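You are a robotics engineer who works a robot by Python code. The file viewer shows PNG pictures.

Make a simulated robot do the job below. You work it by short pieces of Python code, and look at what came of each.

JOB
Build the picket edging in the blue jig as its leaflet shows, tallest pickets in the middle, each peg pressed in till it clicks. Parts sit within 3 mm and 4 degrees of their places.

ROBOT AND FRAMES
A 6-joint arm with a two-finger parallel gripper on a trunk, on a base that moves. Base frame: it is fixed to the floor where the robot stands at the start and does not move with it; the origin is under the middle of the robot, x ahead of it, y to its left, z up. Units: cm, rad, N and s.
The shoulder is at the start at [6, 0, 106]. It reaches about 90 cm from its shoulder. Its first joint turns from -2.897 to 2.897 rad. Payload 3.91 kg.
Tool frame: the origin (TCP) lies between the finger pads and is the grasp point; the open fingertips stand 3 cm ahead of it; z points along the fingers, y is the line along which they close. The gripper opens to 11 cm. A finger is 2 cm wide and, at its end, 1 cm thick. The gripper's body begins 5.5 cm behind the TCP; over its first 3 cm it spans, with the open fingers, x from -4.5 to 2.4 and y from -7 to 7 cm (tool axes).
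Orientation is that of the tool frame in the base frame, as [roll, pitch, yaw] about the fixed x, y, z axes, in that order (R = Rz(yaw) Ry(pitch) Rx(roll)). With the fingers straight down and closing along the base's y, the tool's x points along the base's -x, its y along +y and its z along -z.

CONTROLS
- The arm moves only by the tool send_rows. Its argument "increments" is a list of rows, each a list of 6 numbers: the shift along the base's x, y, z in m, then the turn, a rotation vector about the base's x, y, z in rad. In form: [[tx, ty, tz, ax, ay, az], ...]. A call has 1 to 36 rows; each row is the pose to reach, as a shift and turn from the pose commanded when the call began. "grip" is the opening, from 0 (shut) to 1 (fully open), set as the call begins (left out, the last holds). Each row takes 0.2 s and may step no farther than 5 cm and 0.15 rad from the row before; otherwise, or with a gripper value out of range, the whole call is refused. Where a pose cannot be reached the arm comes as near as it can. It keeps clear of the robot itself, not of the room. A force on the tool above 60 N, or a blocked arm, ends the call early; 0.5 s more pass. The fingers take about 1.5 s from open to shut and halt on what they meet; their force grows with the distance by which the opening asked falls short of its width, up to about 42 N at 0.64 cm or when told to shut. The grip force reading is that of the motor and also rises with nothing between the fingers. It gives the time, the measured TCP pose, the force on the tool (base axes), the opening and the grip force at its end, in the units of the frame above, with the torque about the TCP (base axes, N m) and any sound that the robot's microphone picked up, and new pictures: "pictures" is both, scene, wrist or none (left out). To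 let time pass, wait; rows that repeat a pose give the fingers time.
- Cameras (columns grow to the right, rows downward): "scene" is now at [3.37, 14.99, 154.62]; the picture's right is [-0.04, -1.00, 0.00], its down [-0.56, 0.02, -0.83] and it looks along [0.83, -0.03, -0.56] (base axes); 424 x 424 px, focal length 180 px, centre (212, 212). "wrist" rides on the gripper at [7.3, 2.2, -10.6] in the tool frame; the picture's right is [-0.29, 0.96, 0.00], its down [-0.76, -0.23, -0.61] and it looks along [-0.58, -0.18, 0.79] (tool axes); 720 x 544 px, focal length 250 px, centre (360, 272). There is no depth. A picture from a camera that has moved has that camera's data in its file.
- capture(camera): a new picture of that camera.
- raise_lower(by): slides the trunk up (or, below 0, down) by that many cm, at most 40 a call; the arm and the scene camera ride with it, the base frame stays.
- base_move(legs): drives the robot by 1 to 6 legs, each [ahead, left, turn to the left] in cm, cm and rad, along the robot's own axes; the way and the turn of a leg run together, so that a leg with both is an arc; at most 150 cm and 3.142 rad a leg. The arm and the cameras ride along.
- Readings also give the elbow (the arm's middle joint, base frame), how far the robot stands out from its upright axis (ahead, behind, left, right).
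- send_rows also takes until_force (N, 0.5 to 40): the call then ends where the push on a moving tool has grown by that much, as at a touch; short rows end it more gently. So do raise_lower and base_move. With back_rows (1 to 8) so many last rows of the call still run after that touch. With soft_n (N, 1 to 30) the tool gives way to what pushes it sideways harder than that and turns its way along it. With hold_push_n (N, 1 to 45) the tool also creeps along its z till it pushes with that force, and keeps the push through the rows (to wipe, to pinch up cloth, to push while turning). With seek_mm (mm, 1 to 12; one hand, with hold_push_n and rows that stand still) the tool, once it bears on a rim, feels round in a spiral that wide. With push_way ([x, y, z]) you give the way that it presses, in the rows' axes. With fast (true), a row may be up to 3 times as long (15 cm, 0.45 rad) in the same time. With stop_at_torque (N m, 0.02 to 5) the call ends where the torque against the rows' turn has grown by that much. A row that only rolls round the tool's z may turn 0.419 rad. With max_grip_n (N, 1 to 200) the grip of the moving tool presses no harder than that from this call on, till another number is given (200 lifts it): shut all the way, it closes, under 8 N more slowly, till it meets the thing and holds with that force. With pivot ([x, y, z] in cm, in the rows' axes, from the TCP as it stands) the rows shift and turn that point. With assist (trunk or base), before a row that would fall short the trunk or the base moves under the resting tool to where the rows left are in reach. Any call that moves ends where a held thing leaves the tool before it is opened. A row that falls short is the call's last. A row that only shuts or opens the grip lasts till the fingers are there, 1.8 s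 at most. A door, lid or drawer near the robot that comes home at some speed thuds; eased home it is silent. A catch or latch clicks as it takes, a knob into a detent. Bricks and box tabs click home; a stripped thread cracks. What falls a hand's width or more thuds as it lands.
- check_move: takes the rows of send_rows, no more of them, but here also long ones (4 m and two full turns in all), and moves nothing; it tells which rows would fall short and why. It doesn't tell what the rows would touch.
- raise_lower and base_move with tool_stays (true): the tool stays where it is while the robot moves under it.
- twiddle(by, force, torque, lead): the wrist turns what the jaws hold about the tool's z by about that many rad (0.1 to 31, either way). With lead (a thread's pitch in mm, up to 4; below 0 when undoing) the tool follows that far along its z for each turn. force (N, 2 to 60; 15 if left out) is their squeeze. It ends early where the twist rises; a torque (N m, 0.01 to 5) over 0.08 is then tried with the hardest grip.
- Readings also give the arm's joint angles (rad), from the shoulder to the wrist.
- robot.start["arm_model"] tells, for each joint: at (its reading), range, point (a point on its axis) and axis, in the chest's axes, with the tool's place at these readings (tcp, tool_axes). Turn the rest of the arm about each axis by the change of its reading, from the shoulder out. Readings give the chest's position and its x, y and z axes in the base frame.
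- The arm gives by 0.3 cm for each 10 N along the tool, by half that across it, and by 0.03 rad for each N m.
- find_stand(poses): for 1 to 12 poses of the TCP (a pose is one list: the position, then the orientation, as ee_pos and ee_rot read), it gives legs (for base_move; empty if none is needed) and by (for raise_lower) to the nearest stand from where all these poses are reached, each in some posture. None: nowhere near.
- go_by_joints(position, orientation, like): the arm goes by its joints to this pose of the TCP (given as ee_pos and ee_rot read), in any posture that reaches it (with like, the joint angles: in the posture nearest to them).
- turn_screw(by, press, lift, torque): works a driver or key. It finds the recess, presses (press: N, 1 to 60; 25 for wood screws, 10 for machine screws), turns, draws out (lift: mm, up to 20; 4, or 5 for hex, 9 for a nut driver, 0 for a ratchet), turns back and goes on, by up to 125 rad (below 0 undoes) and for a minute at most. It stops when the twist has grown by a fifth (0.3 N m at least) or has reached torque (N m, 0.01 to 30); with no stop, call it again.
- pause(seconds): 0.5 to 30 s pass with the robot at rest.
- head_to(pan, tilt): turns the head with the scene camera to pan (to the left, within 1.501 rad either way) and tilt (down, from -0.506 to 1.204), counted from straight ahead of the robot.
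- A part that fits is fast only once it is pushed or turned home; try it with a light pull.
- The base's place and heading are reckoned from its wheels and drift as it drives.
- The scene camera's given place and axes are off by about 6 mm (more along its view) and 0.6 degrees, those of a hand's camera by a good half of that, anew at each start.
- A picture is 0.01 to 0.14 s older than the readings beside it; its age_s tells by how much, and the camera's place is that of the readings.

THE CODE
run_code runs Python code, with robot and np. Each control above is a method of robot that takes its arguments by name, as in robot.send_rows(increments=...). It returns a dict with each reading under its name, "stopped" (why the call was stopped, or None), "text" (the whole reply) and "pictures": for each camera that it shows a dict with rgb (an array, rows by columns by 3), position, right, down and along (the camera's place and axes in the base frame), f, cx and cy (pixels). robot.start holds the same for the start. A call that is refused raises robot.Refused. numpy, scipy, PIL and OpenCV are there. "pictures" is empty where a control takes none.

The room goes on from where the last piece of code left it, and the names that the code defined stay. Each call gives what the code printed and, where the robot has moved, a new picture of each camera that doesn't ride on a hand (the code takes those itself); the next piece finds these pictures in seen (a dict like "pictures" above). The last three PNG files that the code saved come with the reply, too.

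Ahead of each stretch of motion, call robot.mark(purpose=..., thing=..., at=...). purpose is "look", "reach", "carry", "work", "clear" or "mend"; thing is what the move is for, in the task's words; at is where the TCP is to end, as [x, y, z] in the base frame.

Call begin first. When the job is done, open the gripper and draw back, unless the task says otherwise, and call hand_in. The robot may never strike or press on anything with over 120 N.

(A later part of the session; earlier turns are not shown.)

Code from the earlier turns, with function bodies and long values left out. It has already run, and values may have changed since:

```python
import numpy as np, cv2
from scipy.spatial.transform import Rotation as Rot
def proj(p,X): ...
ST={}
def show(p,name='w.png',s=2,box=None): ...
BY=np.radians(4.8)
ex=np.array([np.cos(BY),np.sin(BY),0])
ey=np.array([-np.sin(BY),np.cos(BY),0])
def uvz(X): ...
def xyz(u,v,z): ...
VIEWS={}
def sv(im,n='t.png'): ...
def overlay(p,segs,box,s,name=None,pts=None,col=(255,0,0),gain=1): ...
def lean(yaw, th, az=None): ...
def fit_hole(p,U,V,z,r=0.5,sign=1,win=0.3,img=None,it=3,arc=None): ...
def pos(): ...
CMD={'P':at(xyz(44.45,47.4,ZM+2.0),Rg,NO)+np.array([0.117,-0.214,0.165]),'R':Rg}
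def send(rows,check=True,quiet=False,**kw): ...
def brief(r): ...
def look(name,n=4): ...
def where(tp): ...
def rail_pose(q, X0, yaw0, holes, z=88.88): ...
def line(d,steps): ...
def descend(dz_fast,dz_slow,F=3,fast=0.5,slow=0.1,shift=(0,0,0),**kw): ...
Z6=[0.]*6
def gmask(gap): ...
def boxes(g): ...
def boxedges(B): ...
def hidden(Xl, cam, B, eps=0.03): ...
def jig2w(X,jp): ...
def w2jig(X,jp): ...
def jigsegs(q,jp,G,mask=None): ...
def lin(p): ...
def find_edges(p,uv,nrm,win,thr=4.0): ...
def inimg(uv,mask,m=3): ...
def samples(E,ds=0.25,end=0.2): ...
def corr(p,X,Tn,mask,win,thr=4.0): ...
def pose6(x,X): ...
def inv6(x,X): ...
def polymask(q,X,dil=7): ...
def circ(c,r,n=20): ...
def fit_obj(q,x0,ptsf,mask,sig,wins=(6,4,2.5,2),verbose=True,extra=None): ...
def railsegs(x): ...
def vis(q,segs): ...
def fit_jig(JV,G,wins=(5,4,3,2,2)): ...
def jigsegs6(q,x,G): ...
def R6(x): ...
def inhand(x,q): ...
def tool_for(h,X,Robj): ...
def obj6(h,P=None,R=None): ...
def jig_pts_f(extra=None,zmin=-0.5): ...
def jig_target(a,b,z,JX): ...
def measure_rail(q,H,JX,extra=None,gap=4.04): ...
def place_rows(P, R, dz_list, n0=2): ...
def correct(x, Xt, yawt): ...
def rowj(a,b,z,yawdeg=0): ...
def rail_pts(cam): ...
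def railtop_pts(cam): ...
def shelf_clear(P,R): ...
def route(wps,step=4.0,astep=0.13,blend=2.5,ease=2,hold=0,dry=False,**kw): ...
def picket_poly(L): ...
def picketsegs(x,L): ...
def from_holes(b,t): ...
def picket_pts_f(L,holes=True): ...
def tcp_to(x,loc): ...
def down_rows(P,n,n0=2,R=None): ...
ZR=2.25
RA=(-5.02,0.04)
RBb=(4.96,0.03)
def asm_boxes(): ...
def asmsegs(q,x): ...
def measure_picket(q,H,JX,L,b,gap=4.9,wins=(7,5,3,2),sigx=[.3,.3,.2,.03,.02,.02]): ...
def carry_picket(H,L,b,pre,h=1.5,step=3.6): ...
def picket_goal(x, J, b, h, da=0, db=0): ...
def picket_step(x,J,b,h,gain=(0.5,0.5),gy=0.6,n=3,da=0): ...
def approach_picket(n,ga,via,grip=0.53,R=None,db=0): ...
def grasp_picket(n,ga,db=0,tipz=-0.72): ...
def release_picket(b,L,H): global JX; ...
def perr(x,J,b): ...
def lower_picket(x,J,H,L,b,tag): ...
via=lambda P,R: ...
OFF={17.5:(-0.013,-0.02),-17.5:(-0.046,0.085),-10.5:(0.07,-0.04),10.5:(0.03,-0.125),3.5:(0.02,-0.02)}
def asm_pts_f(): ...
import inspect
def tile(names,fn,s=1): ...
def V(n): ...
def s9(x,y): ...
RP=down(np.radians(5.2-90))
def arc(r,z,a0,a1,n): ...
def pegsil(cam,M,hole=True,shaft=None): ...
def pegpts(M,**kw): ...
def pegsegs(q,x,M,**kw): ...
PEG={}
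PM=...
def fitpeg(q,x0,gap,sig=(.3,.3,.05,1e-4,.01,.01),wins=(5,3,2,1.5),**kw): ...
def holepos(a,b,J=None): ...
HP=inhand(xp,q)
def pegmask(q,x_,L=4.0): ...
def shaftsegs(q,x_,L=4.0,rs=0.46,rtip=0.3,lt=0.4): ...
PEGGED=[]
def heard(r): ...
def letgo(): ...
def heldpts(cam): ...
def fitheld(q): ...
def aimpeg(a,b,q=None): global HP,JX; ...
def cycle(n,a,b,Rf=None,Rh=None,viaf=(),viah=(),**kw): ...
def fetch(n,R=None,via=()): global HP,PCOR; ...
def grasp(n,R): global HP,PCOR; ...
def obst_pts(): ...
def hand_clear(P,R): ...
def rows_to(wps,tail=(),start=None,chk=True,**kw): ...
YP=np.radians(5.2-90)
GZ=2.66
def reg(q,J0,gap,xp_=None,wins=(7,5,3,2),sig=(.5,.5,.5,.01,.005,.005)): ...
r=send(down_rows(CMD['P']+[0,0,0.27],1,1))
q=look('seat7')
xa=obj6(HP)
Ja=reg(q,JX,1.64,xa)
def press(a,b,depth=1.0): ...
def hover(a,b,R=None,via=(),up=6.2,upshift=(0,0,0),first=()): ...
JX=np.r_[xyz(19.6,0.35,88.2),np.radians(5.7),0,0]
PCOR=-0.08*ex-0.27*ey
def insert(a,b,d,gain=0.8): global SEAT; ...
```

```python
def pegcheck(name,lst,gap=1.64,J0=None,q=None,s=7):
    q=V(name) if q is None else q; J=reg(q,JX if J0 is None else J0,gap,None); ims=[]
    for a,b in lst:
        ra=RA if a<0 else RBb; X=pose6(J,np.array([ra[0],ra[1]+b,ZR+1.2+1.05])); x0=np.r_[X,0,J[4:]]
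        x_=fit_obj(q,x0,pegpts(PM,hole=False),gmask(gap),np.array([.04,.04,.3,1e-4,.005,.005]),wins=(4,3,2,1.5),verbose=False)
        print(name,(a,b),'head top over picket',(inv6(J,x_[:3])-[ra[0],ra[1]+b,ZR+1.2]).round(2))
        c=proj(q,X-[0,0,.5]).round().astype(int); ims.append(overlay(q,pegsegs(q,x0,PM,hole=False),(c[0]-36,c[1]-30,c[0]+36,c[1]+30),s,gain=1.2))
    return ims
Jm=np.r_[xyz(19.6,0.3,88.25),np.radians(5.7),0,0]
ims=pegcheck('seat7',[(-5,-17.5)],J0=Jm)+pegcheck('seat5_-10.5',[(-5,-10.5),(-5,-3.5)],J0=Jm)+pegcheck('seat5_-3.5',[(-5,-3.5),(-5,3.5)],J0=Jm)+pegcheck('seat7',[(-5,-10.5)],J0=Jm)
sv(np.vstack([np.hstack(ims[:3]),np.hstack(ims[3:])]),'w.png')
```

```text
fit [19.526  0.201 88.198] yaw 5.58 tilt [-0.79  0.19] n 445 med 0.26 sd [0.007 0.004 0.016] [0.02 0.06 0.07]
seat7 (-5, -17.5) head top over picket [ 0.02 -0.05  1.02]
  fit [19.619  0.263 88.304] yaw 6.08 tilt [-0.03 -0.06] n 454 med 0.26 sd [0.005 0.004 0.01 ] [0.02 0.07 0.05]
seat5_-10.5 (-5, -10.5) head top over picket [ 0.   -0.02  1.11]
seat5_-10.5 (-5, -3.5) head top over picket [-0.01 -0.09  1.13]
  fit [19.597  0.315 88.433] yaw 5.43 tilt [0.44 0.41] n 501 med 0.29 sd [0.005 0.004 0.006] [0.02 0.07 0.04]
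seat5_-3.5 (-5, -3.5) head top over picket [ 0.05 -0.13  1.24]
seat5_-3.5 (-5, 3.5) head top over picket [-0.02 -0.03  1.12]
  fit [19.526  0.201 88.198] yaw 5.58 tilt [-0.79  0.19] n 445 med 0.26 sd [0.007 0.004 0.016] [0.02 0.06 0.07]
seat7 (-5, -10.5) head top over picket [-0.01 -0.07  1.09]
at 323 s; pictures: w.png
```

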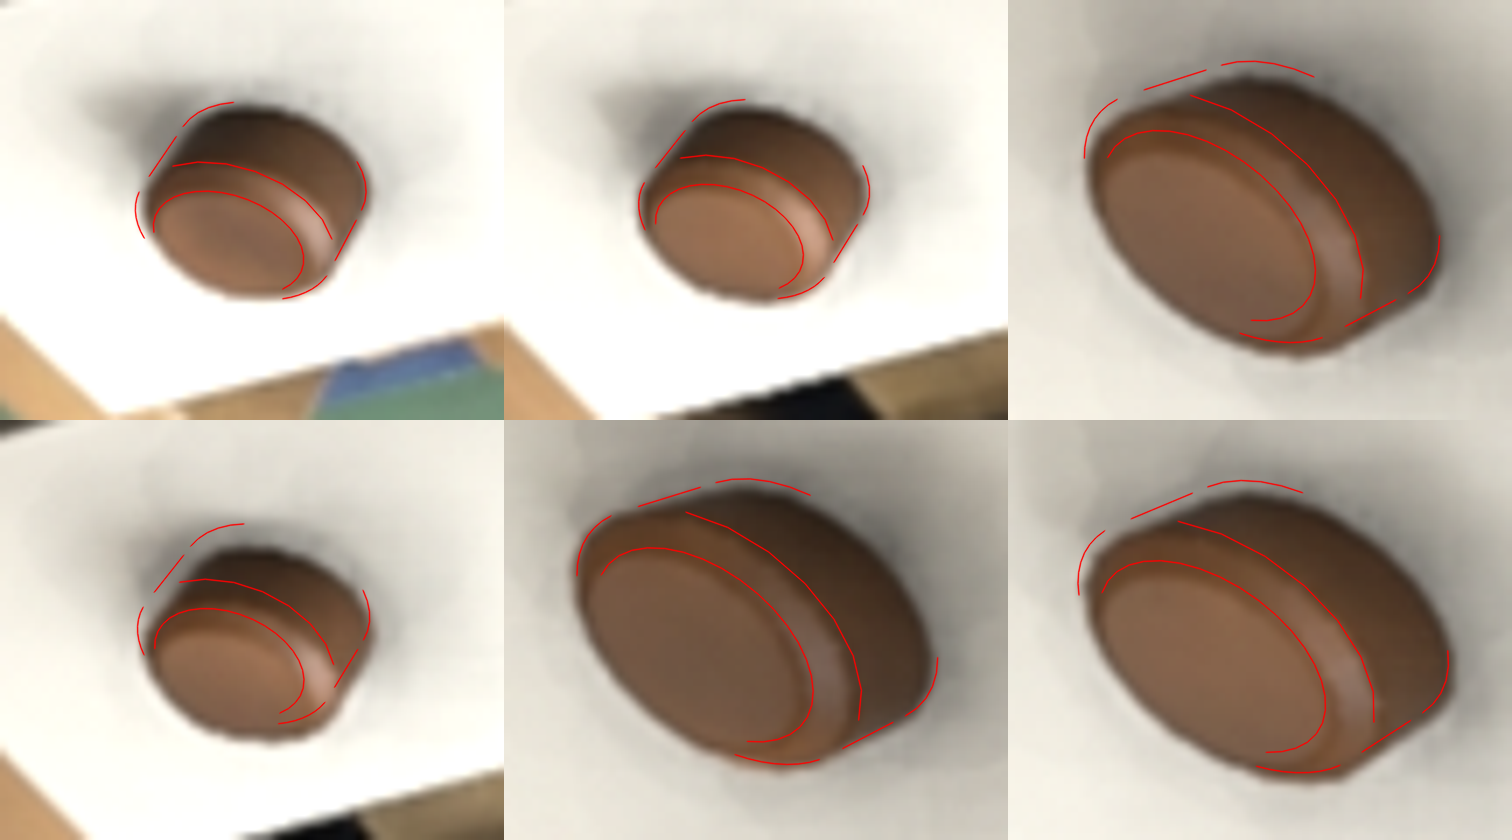

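```python
exec(inspect.getsource(hover)) if False else None
def press(a,b,depth=1.0):
    r=send(down_rows(SEAT+[0,0,-depth],6,1),until_force=32); hd=heard(r); print('  heard',hd,'above seat',round(pos()[2]-SEAT[2],2))
    if not any('snap' in l for l in hd): return False
    r=send(down_rows(np.r_[CMD['P'][:2],pos()[2]+0.33],2,1)); print('  pull',ST['contact_force'],heard(r))
    q=look('seat%g_%g'%(a,b)); xa=obj6(HP); Ja=reg(q,JX,1.64,xa); e=uvz(xa[:3])-uvz(holepos(a,b,Ja)); print('  head top - picket top',e.round(3))
    PEGGED.append((a,b)); return e[2]<1.25
d=cycle('L5',5,3.5,viaf=[(xyz(31,28,98.0),RP)],viah=[(xyz(30.5,28,99.6),None)],up=6.0)
```

```text
t 324.9 F [0.3, 0.3, -0.6] T [-0.03, -0.01, 0.03] gap 2.93 gf 0.0 stopped None
    mean force: [-0.25, -0.23, -0.17]
    uvz [24.65 -3.05 95.13] err [-0.05  0.14 -0.41] [ 0.0039 -0.0037 -0.0044]
  rows 17 shelf 19.2 max reach 66.3 hand clearance 2.7
t 329.3 F [0.2, 0.1, 0.1] T [-0.03, -0.04, 0.01] gap 2.93 gf 0.1 stopped None
    uvz [43.48 34.44 93.33] err [ 0.01 -0.03 -0.03] [ 0.0005 -0.0028 -0.0051]
  peg in tool frame [ 0.189 -0.139  2.52 ] tilt [0.3 0. ]
t 330.1 F [0.2, -0.3, 0.8] T [0.01, -0.05, -0.01] gap 1.63 gf 42.4 stopped None
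    mean force: [0.23, -0.23, 0.04]
    uvz [43.48 34.48 93.36] err [0.01 0.01 0.  ] [-0.0001 -0.0019 -0.0051]
  peg in tool frame [ 0.17  -0.07   2.519] tilt [0.4 0.3]
  rows 15 shelf 19.0 max reach 66.3 hand clearance 3.9
t 333.9 F [0.2, 0.4, -0.4] T [0.01, -0.03, -0.01] gap 1.63 gf 41.9 stopped None
    uvz [24.45  3.77 98.86] err [-0.23 -0.    0.07] [ 0.0023 -0.0002 -0.0054]
  held: head [ 0.167 -0.059  2.518] tip [ 0.215 -0.121  6.417]
  fit [19.87   0.499 88.185] yaw 6.45 tilt [-0.62 -0.08] n 630 med 0.23 sd [0.006 0.003 0.008] [0.02 0.05 0.05]
  direct - model [ 0.011 -0.117  0.   ] r 0.528 rail - hole [-0.03   0.014 -0.   ] tip - hole [-0.199 -0.223  0.776]
  move [ 0.156  0.224 -3.675]
t 335.7 F [-0.5, -2.5, 4.0] T [-0.07, 0.07, -0.01] gap 1.63 gf 42.4 stopped None
    uvz [24.77  3.98 96.22] err [-0.05  0.05  0.01] [-0.0016 -0.0024 -0.0038]
t 337.3 F [-3.5, -3.1, 20.1] T [-0.01, 0.25, 0.01] gap 1.63 gf 42.3 stopped None
    heard: snap
    uvz [24.7   4.03 94.86] err [-0.13  0.09  0.75] [ 0.0012 -0.0002 -0.0037]
  heard ['heard: snap'] above seat -0.25
t 337.9 F [-1.3, -2.5, -5.1] T [-0.14, 0.06, -0.02] gap 1.63 gf 42.1 stopped None
    uvz [24.72  4.03 94.87] err [-0.11  0.1  -0.32] [ 0.0028  0.0016 -0.0031]
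  pull [-1.3, -2.5, -5.1] []
  fit [19.905  0.405 88.473] yaw 6.49 tilt [-0.44  0.12] n 502 med 0.27 sd [0.005 0.004 0.01 ] [0.02 0.06 0.04]
  head top - picket top [-0.042  0.     0.794]
DONE L5 5 3.5
at 338 s; pictures: scene, a.png, w.png
```

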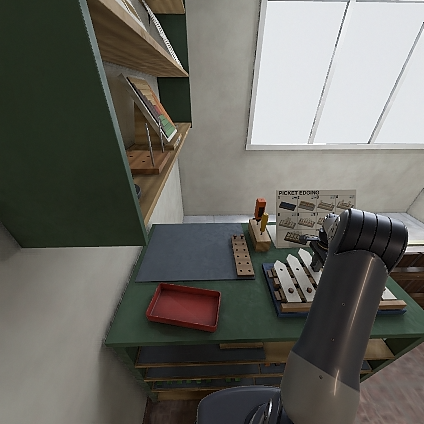

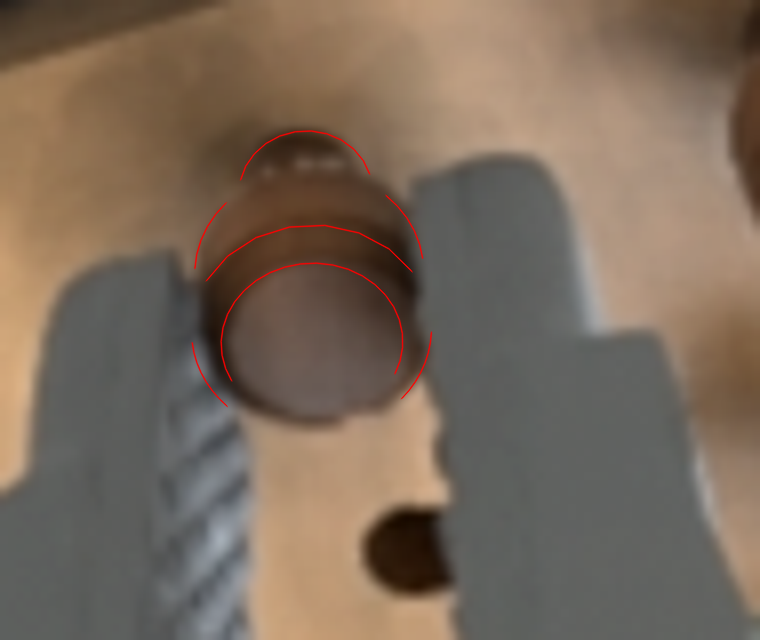

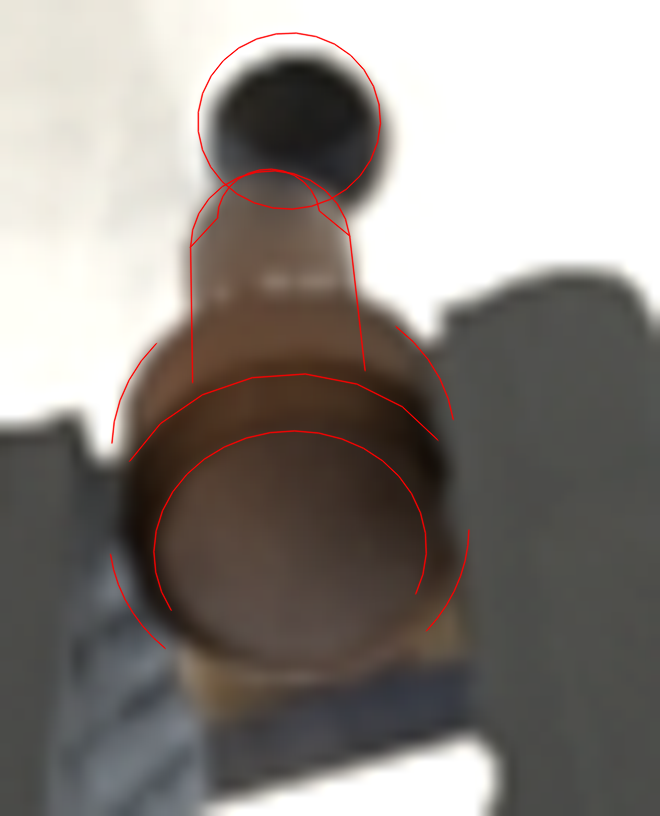

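```python
q=V('seat5_3.5'); show(q,'a.png',2)
q2=V('hov5_3.5'); J=reg(q2,JX,1.64,None)
for a,b in[(5,10.5)]:
    h0=holepos(a,b,J); uv_,c_,r_,e_=fit_hole(q2,*proj(q2,h0),h0[2],r=0.55,sign=1,win=0.25); print(a,b,(uvz(c_)-uvz(h0)).round(3),round(r_,3))
    c=proj(q2,h0).round().astype(int)
    overlay(q2,[arc(0.55,0,0,6.29,30)[0]+c_,arc(0.55,0,0,6.29,30)[0]+c_-[0,0,1.2]],(c[0]-25,c[1]-25,c[0]+25,c[1]+25),14,'w.png',gain=2.5)
overlay(q2,asmsegs(q2,J),(60,0,620,330),2.6,'b.png')
```

```text
fit [19.869  0.499 88.183] yaw 6.45 tilt [-0.62 -0.07] n 603 med 0.22 sd [0.006 0.003 0.008] [0.02 0.05 0.05]
5 10.5 [ 0.003 -0.011  0.   ] 0.553
at 338 s; pictures: a.png, w.png, b.png
```

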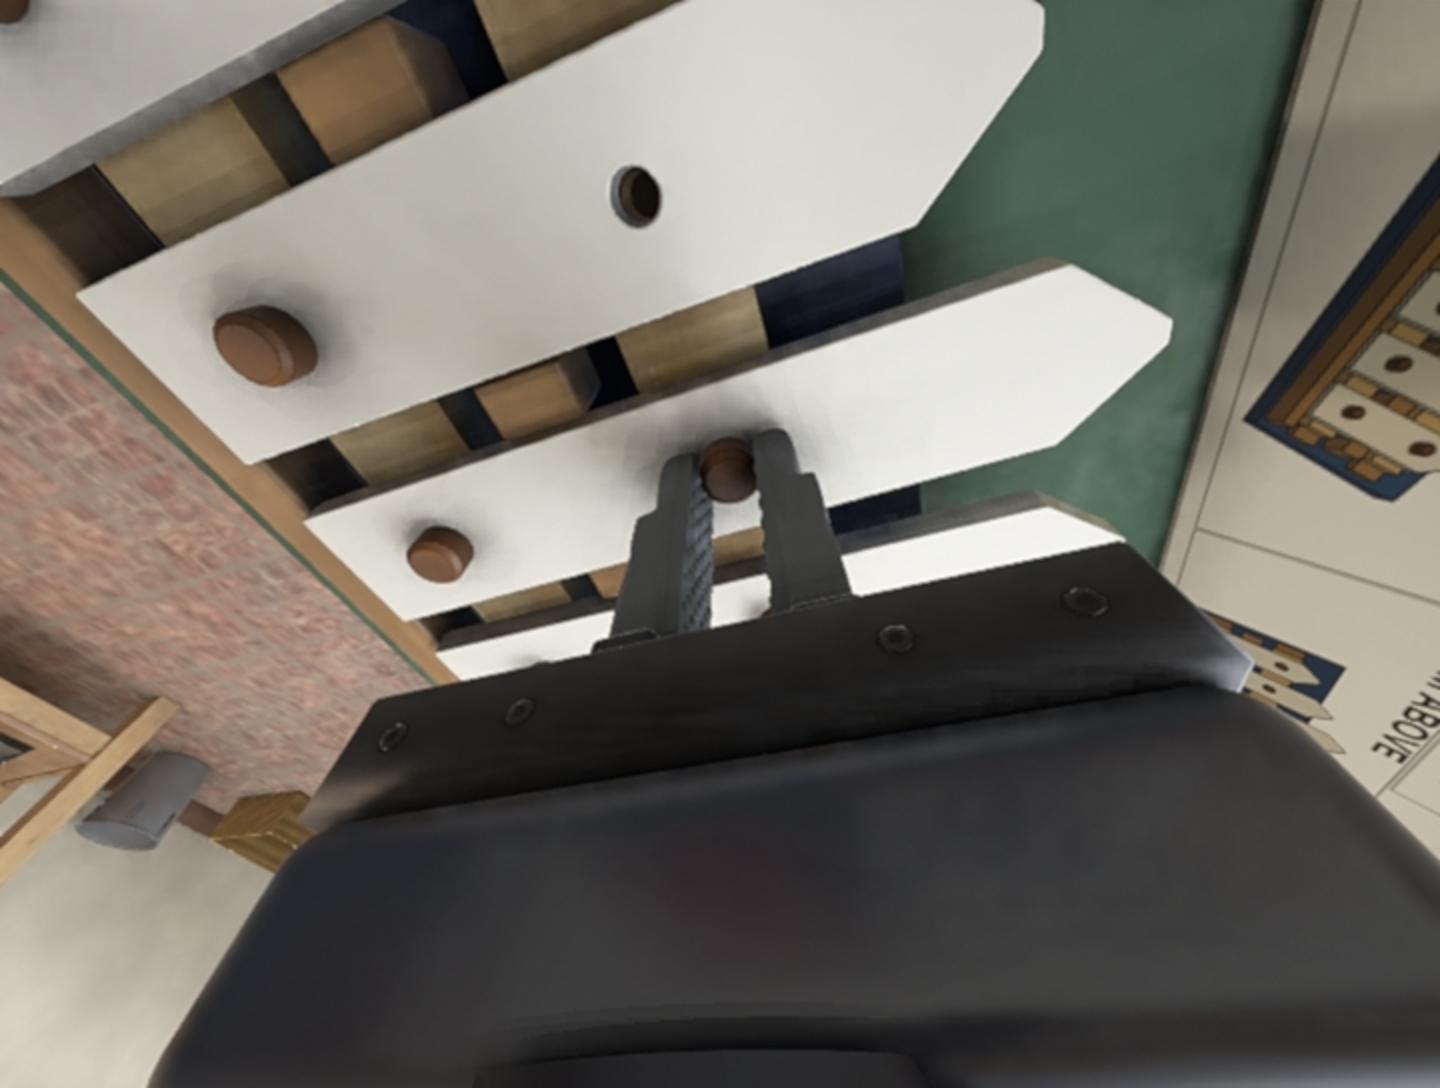

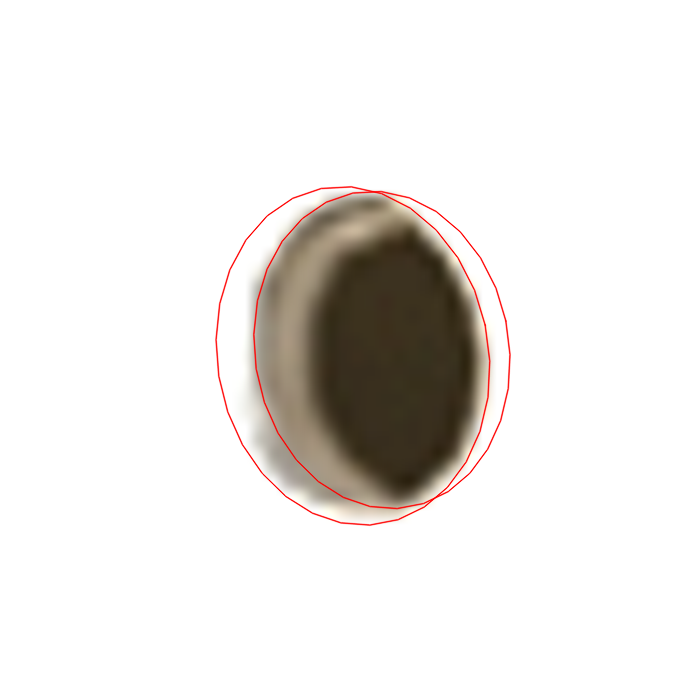

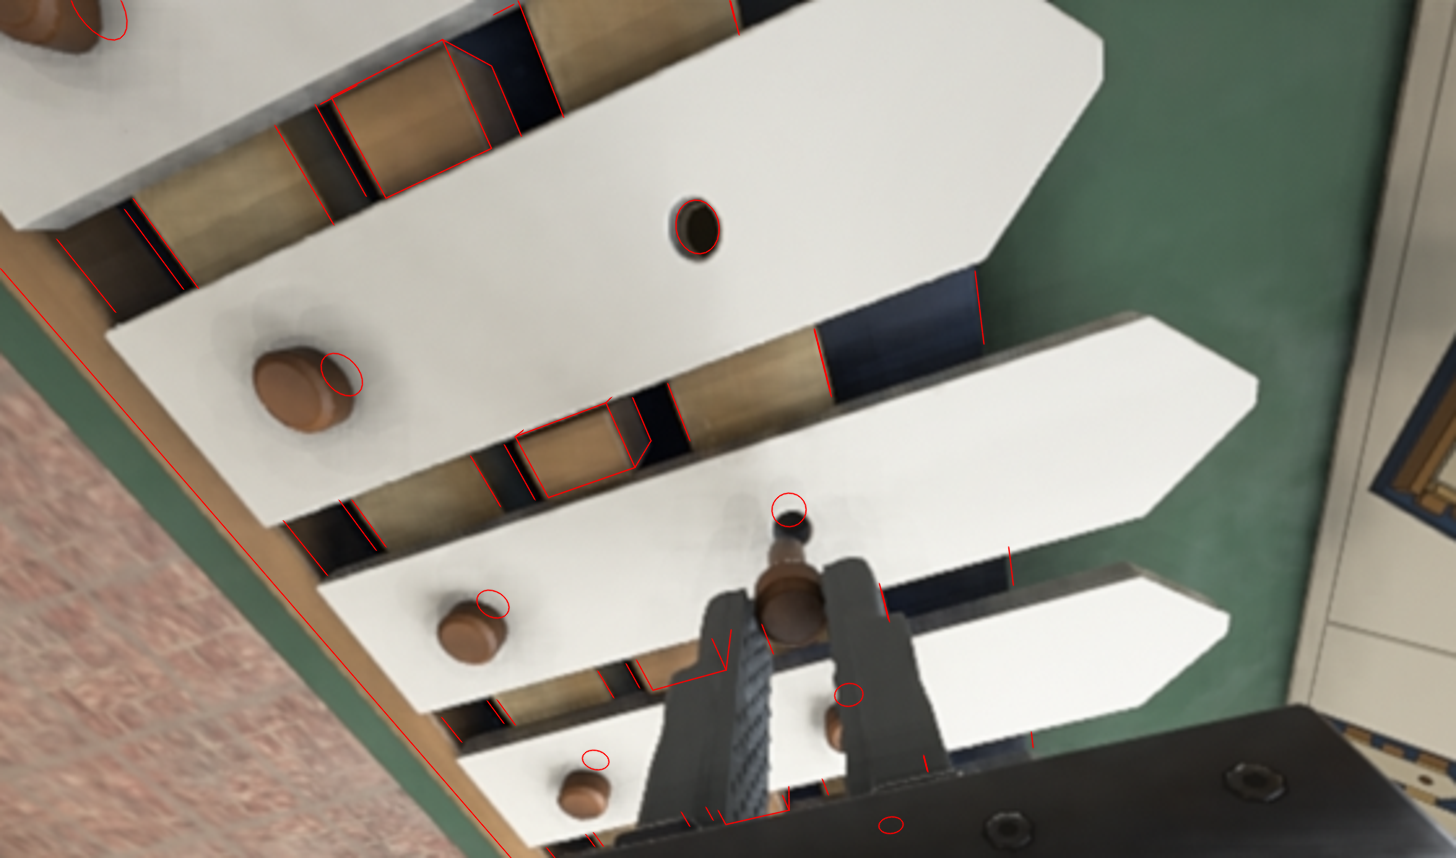

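```python
ROLL=Rot.from_rotvec(-np.radians(3.5)*np.array([-np.sin(np.radians(5.2)),np.cos(np.radians(5.2)),0]))
def fetch_far(n,Rb,via):
    global HP,PCOR
    R=ROLL*Rb; ax=ROLL.apply([0,0,1]); want=np.array([0,0.17,GZ])
    Pg=PEG[n][:3]+PCOR-R.apply(want)
    robot.mark(purpose='reach',thing='peg',at=list(Pg))
    top=CMD['P'].copy(); top[2]=98.0
    rows=rows_to([(top,None)]+list(via)+[(Pg+4.1*ax,R),(Pg+1.2*ax,R)],tail=[-0.75*ax,-0.45*ax],step=4.0,astep=0.13,blend=2.0,ease=2)
    r=send(rows,check=True); assert not r['stopped']
    q=look(n+'_in'); x_=fitpeg(q,np.r_[PEG[n][:3]+PCOR+[0,0,0.1],0,0,0],ST['finger_gap'],sig=(.3,.3,.15,1e-4,.01,.01),wins=(7,5,3,2,1.5))
    e=R.inv().apply(x_[:3]-CMD['P'])-want; print('  e',e.round(2)); PCOR=0.4*PCOR+0.6*(x_[:3]-PEG[n][:3]); PCOR[2]=0
    overlay(q,pegsegs(q,x_,PM),(325,195,420,275),8,'a.png',gain=1.2); show(q,'b.png',1.5)
    return x_,e
RB6=lean(YP,np.radians(2.5),YP)
letgo(); xp,e=fetch_far('R6',RB6,[(xyz(30,29.5,98.0),RB6)])
```

```text
t 338.9 F [0.5, 0.2, -0.8] T [0.02, 0.01, 0.0] gap 2.94 gf 0.0 stopped None
    mean force: [-0.1, -0.1, -0.1]
    uvz [24.67  4.11 94.92] err [-0.17  0.17 -0.27] [ 0.003  -0.0007 -0.0034]
  rows 17 shelf 20.2 max reach 68.6 hand clearance 1.5
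t 343.3 F [-0.6, 0.2, 0.1] T [-0.01, 0.05, 0.02] gap 2.94 gf 0.0 stopped None
    uvz [47.22 31.08 93.3 ] err [-0.07  0.12 -0.05] [-0.0014  0.0019 -0.0013]
  peg in tool frame [-0.082  0.299  2.478] tilt [0.3 0.2]
  e [-0.08  0.13 -0.18]
at 343 s; pictures: scene, a.png, b.png
```

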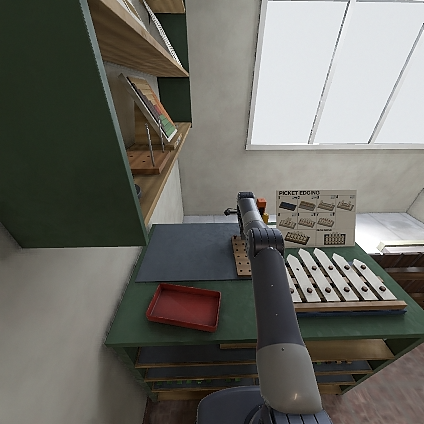

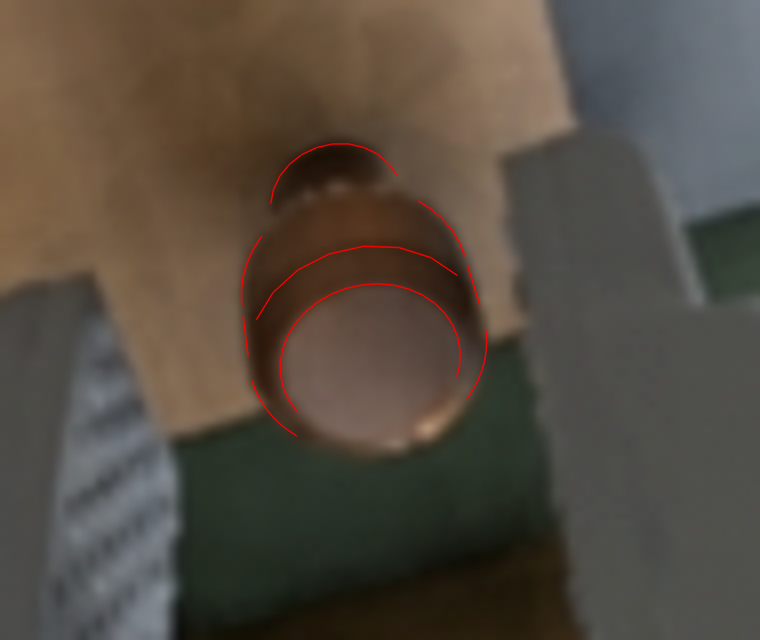

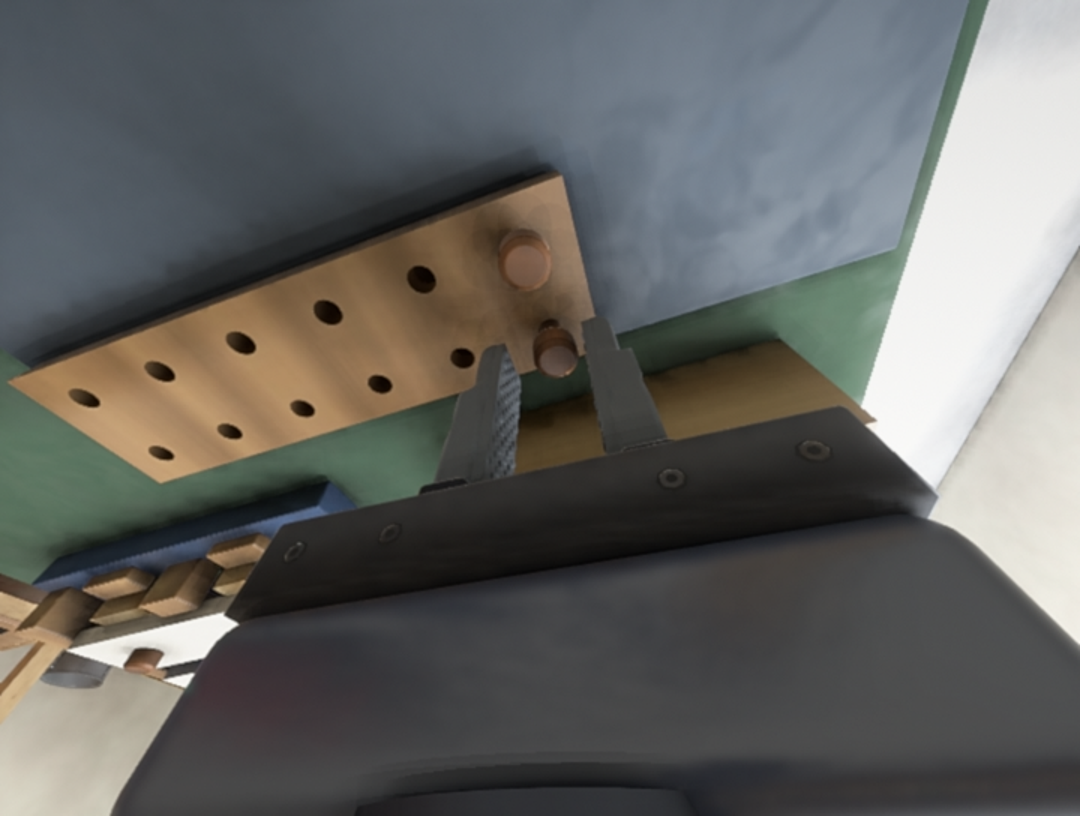

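```python
def grip_far(n,Rb,x_):
    global HP
    r=send([Z6],grip=0.0); assert 1.55<ST['finger_gap']<1.8
    R=CMD['R']; q=look(n+'_grip'); hp=R.inv().apply(x_[:3]-CMD['P']); hp[1]=0
    x0=obj6((hp,Rb.inv())); x1=fitpeg(q,x0,1.7,sig=(.1,.1,.03,1e-4,.003,.003),wins=(3,2,1.5),hole=False)
    HP=(R.inv().apply(x1[:3]-CMD['P']),Rb.inv())
    overlay(q,pegsegs(q,x1,PM,hole=False),(325,195,420,275),8,'a.png',gain=1.2)
grip_far('R6',RB6,xp)
axf=ROLL.apply([0,0,1]); JX=np.r_[xyz(19.68,0.4,88.2),np.radians(5.9),0,0]
d,ok=hover(5,10.5,RB6,via=[(xyz(30,29.5,99.6),RB6)],up=6.0,upshift=-0.37*ex)
```

```text
t 344.1 F [1.4, -0.3, 1.9] T [0.01, 0.0, 0.0] gap 1.63 gf 41.8 stopped None
    mean force: [0.13, -0.14, 0.9]
    uvz [47.08 31.06 93.33] err [-0.21  0.09 -0.01] [-0.0008 -0.0078 -0.0014]
  peg in tool frame [ 0.027 -0.018  2.478] tilt [ 0.3 -3.5]
  rows 14 shelf 20.0 max reach 68.7 hand clearance 1.6
t 348.1 F [0.4, -0.6, 0.2] T [0.0, 0.0, -0.01] gap 1.64 gf 42.1 stopped None
    uvz [24.31 11.15 98.63] err [-0.2   0.09 -0.11] [-0.0009 -0.0037  0.0009]
  held: head [ 0.042 -0.034  2.478] tip [ 0.188 -0.025  6.375]
  fit [19.712  0.387 87.984] yaw 5.68 tilt [0.67 0.76] n 728 med 0.28 sd [0.007 0.003 0.012] [0.02 0.05 0.04]
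  direct - model [-0.03   0.124  0.   ] r 0.536 rail - hole [-0.041  0.054  0.001] tip - hole [-0.123  0.067  0.86 ]
  move [ 0.088  0.025 -3.76 ]
at 348 s; pictures: scene, a.png, w.png
```

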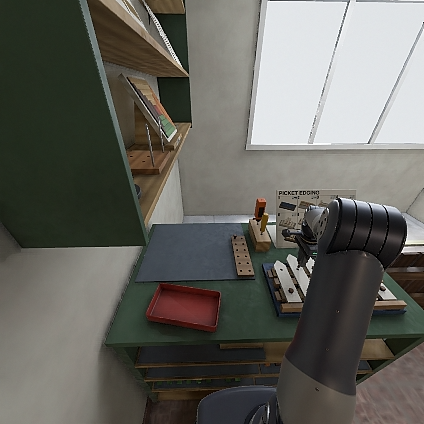

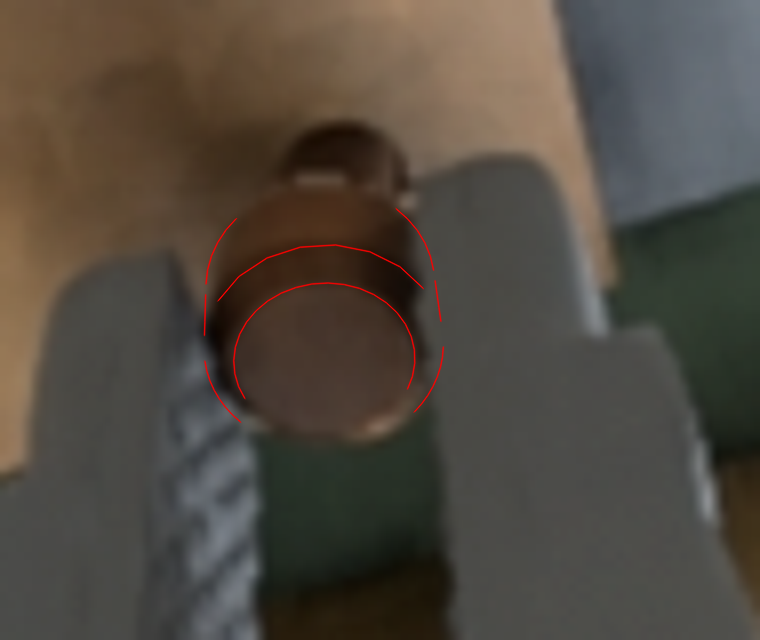

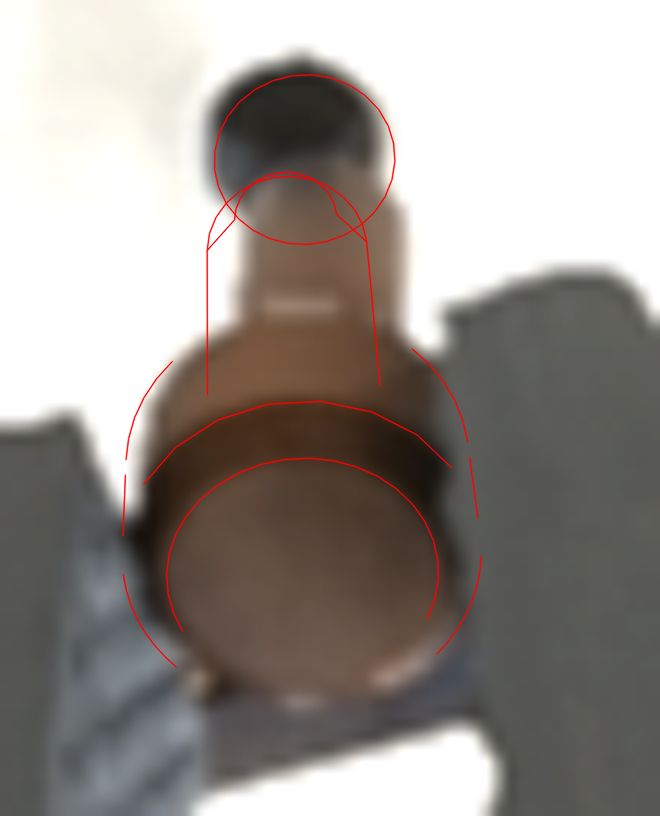

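```python
q=V('hov5_10.5')
x0=obj6(HP); x0[5]-=0.055*np.cos(BY); x0[4]+=0.055*np.sin(BY)
print('start tip',CMD['R'].inv().apply(pose6(x0,np.array([0,0,-3.9]))-CMD['P']).round(3))
xh=fit_obj(q,x0,heldpts,gmask(1.64),np.array([.08,.08,.03,1e-4,.04,.04]),wins=(3,2,1.5,1.5))
print('head',CMD['R'].inv().apply(xh[:3]-CMD['P']).round(3),'tip',CMD['R'].inv().apply(pose6(xh,np.array([0,0,-3.9]))-CMD['P']).round(3))
J=reg(q,JX,1.64,xh); Hh=holepos(5,10.5,J); az=np.arctan2(*(q['position']-Hh)[[1,0]])
uv,c,rr,er=fit_hole(q,*proj(q,Hh),Hh[2],r=0.55,sign=1,win=0.25,arc=np.linspace(az-1.7,az+1.3,30)); print(uvz(c),uvz(Hh),rr)
overlay(q,pegsegs(q,xh,PM,hole=False)+shaftsegs(q,xh,L=3.9)+[arc(0.55,0,0,6.29,30)[0]+c],(340,190,395,258),14,'w.png',gain=1.2)
overlay(q,asmsegs(q,J),(60,0,620,330),2.6,'b.png')
```

```text
start tip [0.186 0.189 6.369]
  fit [24.471 10.994 96.269] yaw -0.0 tilt [ 0.99 -3.92] n 43 med 0.16 sd [0.024 0.02  0.029] [0.01 0.33 0.47]
head [ 0.052 -0.025  2.478] tip [0.265 0.246 6.363]
  fit [19.713  0.387 87.984] yaw 5.68 tilt [0.68 0.76] n 726 med 0.27 sd [0.006 0.003 0.012] [0.02 0.05 0.04]
[24.56426944 11.01523592 91.51021977] [24.59483061 10.89270572 91.51021977] 0.5371585038558919
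at 348 s; pictures: w.png, b.png
```

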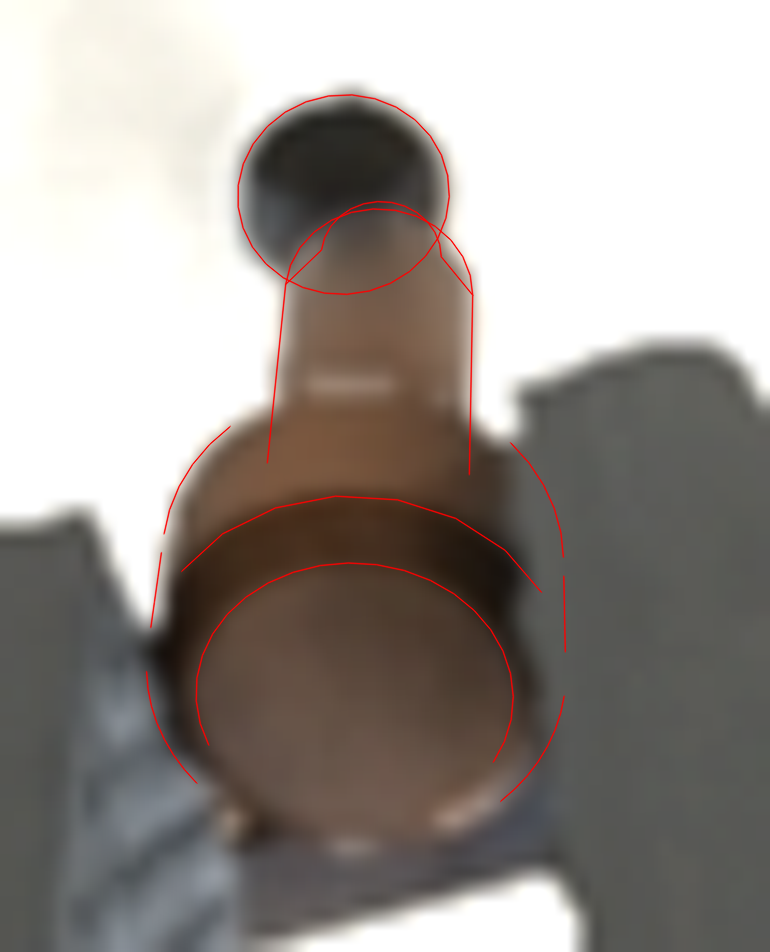

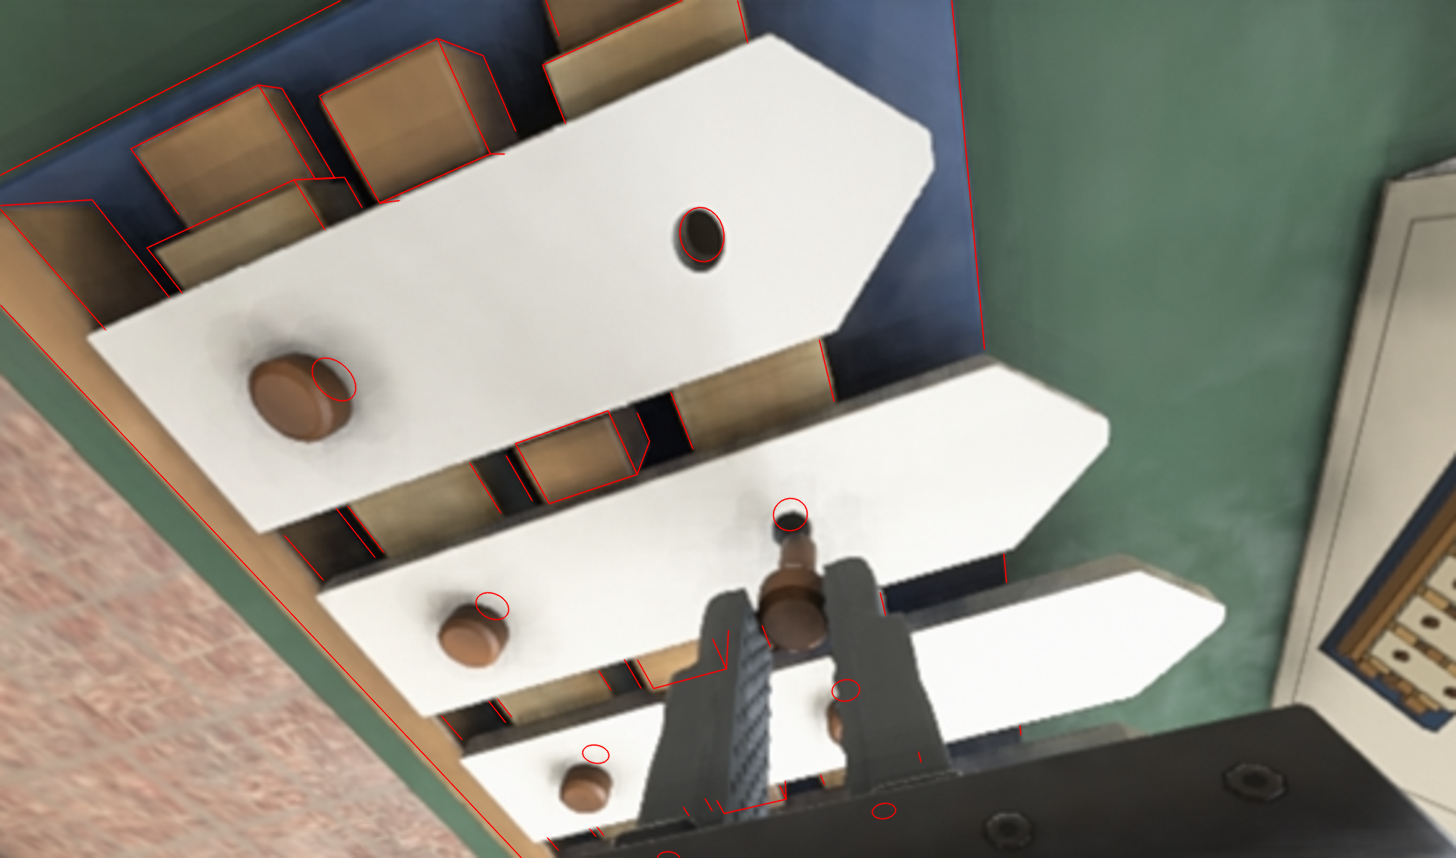

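```python
HP=inhand(xh,q); OFF[10.5]=(0.0,0.03)
tip=pose6(xh,np.array([0,0,-3.9])); dR=Rot.from_rotvec([-0.5*xh[4],-0.9*xh[5],0])
aim=xyz(24.56,10.98,91.51+0.6); Pn=aim+dR.apply(CMD['P']-tip)
robot.mark(purpose='carry',thing='peg',at=list(Pn))
r=send(down_rows(Pn,2,2,dR*CMD['R']))
d,ok=aimpeg(5,10.5); print(ok,np.degrees(obj6(HP)[4:]).round(2))
```

```text
t 348.7 F [-0.6, 0.0, -0.3] T [-0.05, 0.01, -0.02] gap 1.64 gf 42.0 stopped None
    uvz [24.69 11.12 98.4 ] err [-0.03  0.1  -0.08] [ 0.006   0.0009 -0.0012]
  held: head [ 0.053 -0.03   2.478] tip [0.277 0.258 6.36 ]
  fit [19.688  0.377 88.126] yaw 5.68 tilt [0.3 0.8] n 712 med 0.27 sd [0.007 0.003 0.012] [0.02 0.05 0.04]
  direct - model [-0.021  0.03   0.   ] r 0.551 rail - hole [-0.009 -0.035 -0.   ] tip - hole [ 0.03  -0.002  0.532]
  move [-3.100e-02 -2.000e-03 -3.431e+00]
True [ 0.69 -0.63]
at 349 s; pictures: scene, w.png
```

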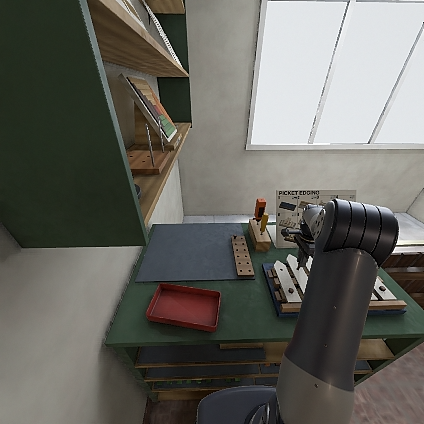

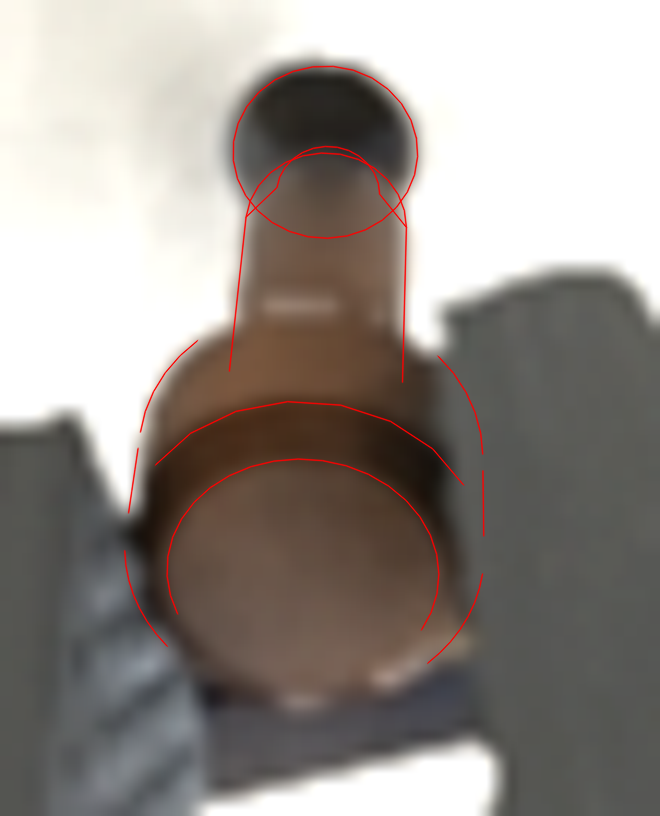

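```python
print(insert(5,10.5,d,gain=0.5))
show(VIEWS[list(VIEWS)[-1]],'w.png',2)
```

```text
t 350.5 F [-0.8, 1.2, 2.6] T [0.08, 0.1, 0.0] gap 1.64 gf 42.1 stopped None
    uvz [24.79 11.26 96.2 ] err [0.07 0.26 0.05] [ 0.0081  0.0013 -0.0015]
t 352.0 F [-0.3, 1.1, 21.9] T [0.06, -0.07, 0.0] gap 1.65 gf 42.5 stopped None
    heard: snap
    uvz [24.79 11.13 94.93] err [0.08 0.13 0.88] [ 0.0016 -0.0126  0.0003]
  heard ['heard: snap'] above seat -0.12
t 352.9 F [0.4, 1.0, -4.6] T [0.02, -0.17, 0.01] gap 1.64 gf 42.0 stopped None
    uvz [24.7  11.15 95.01] err [-0.01  0.14 -0.25] [ 0.0074 -0.0043  0.0004]
  pull [0.4, 1.0, -4.6] []
  fit [19.519  0.322 88.373] yaw 5.59 tilt [0.17 0.75] n 586 med 0.29 sd [0.006 0.003 0.013] [0.02 0.05 0.04]
  head top - picket top [0.123 0.009 0.98 ]
True
at 353 s; pictures: scene, w.png
```

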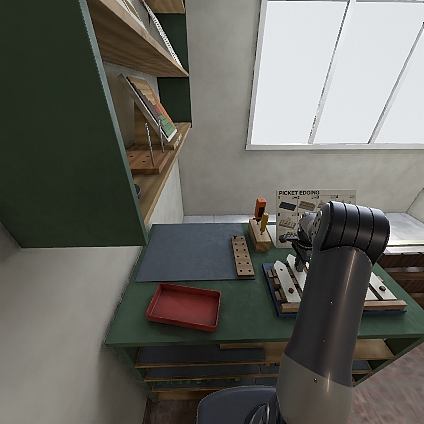

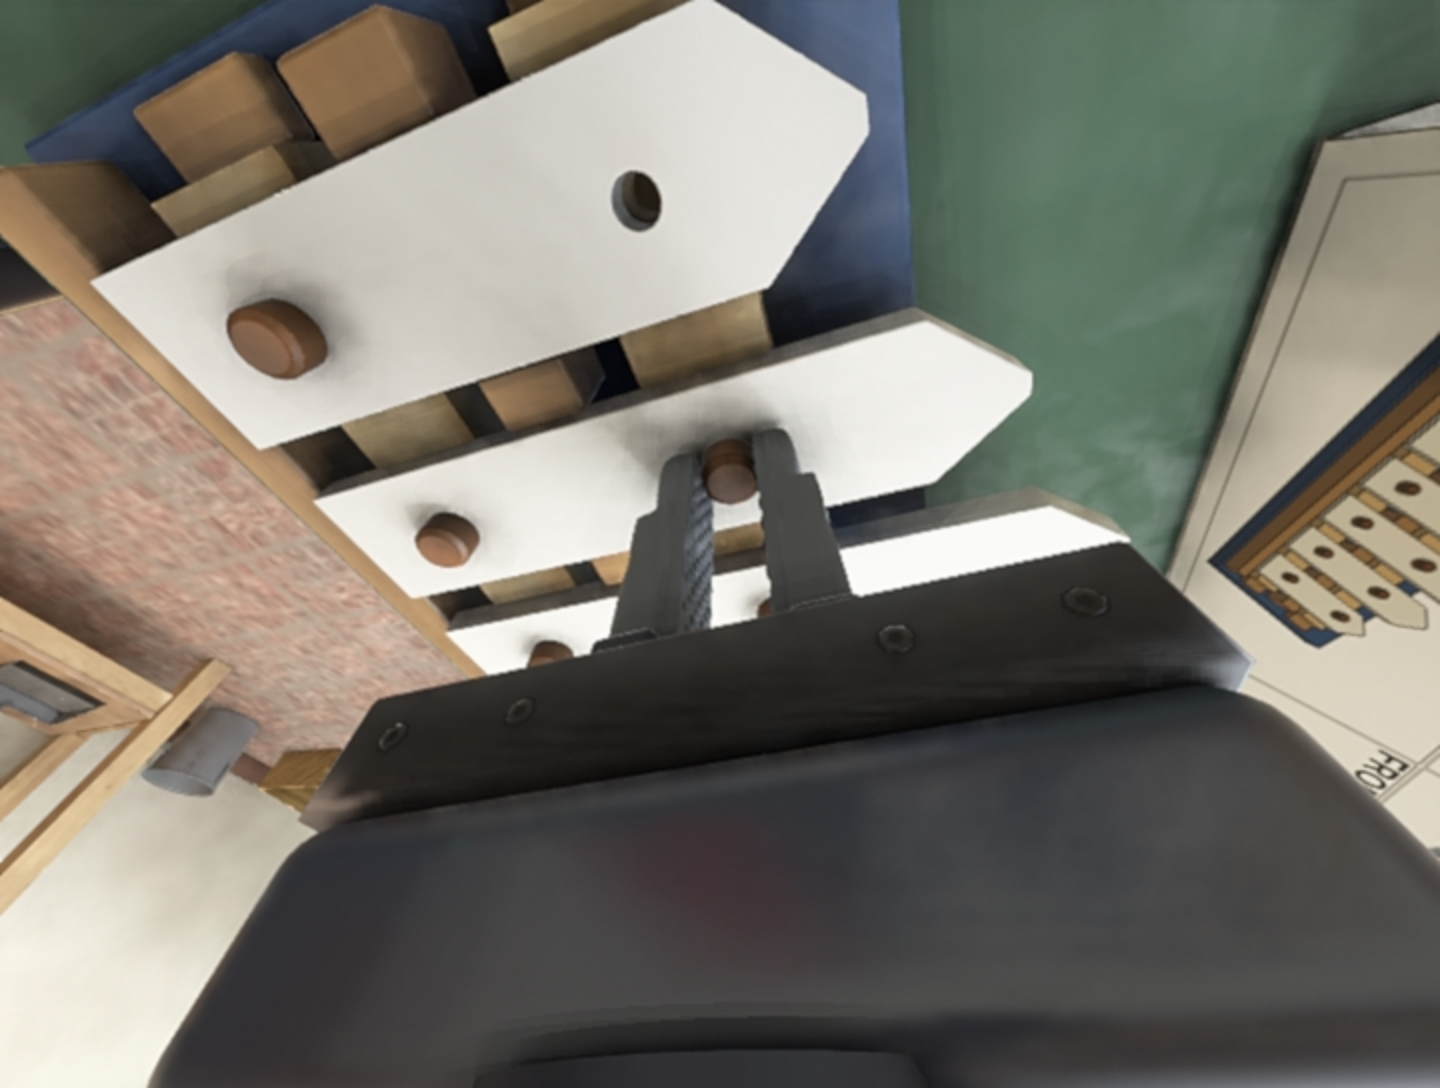

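```python
exec(inspect.getsource(fetch_far).replace('np.array([0,0.17,GZ])','np.array([0,0.08,GZ])'))
PCOR=0.02*ex-0.22*ey
letgo(); xp,e=fetch_far('L6',RP,[(xyz(33,30,98.0),RP)])
assert abs(e[0])<0.45 and abs(e[1])<0.5
if abs(e[1])>0.16:
    send(down_rows(CMD['P']+CMD['R'].apply([0.8*e[0],0.8*e[1],0]),1,1)); q=look('L6_in2'); xp=fitpeg(q,xp,ST['finger_gap'])
grip_far('L6',RP,xp)
JX=np.r_[xyz(19.68,0.38,88.15),np.radians(5.7),0,0]
d,ok=hover(5,17.5,RP,via=[(xyz(32,30,99.6),RP)],up=6.0,upshift=-0.37*ex)
```

```text
t 354.2 F [-0.2, -0.3, 0.9] T [-0.02, -0.05, -0.01] gap 3.01 gf 0.1 stopped None
    mean force: [0.01, 0.29, 0.04]
    uvz [24.76 11.11 95.06] err [ 0.05  0.1  -0.19] [ 0.0056 -0.0031 -0.0016]
  rows 15 shelf 19.5 max reach 68.9 hand clearance 3.2
t 358.3 F [-0.1, 0.5, 0.0] T [0.02, 0.01, 0.05] gap 3.01 gf 0.0 stopped None
    uvz [47.4  34.72 93.22] err [-0.18  0.07 -0.13] [ 0.0008 -0.0018 -0.0032]
  peg in tool frame [-0.059 -0.088  2.508] tilt [0.4 0. ]
  e [-0.06 -0.17 -0.15]
t 358.8 F [-0.2, -0.3, 0.2] T [-0.01, 0.01, 0.01] gap 3.01 gf 0.0 stopped None
    uvz [47.36 34.65 93.21] err [-0.08  0.06 -0.13] [-0.     -0.0021 -0.0028]
  peg in tool frame [-0.008  0.054  2.489] tilt [0.7 0. ]
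t 359.6 F [-0.5, 0.3, 0.6] T [0.0, -0.03, -0.01] gap 1.65 gf 42.2 stopped None
    mean force: [0.16, 0.04, 0.17]
    uvz [47.34 34.6  93.15] err [-0.1   0.01 -0.19] [-0.0009  0.0003 -0.0009]
  peg in tool frame [0.017 0.024 2.491] tilt [ 0.3 -3.5]
  rows 13 shelf 19.3 max reach 68.9 hand clearance 4.2
t 363.4 F [1.7, 0.0, -0.3] T [-0.01, -0.02, -0.03] gap 1.65 gf 41.9 stopped None
    uvz [24.32 18.   98.89] err [-0.02  0.04  0.13] [ 0.0004 -0.0044 -0.0013]
  held: head [-0.007 -0.01   2.488] tip [ 0.023 -0.108  6.386]
  fit [19.858  0.405 87.99 ] yaw 6.16 tilt [0.2  0.18] n 495 med 0.3 sd [0.015 0.008 0.028] [0.04 0.1  0.08]
  direct - model [-0.015 -0.03   0.   ] r 0.525 rail - hole [0.003 0.015 0.   ] tip - hole [-0.18  -0.043  0.882]
  move [ 0.153  0.062 -3.781]
at 363 s; pictures: scene, b.png, a.png, w.png
```

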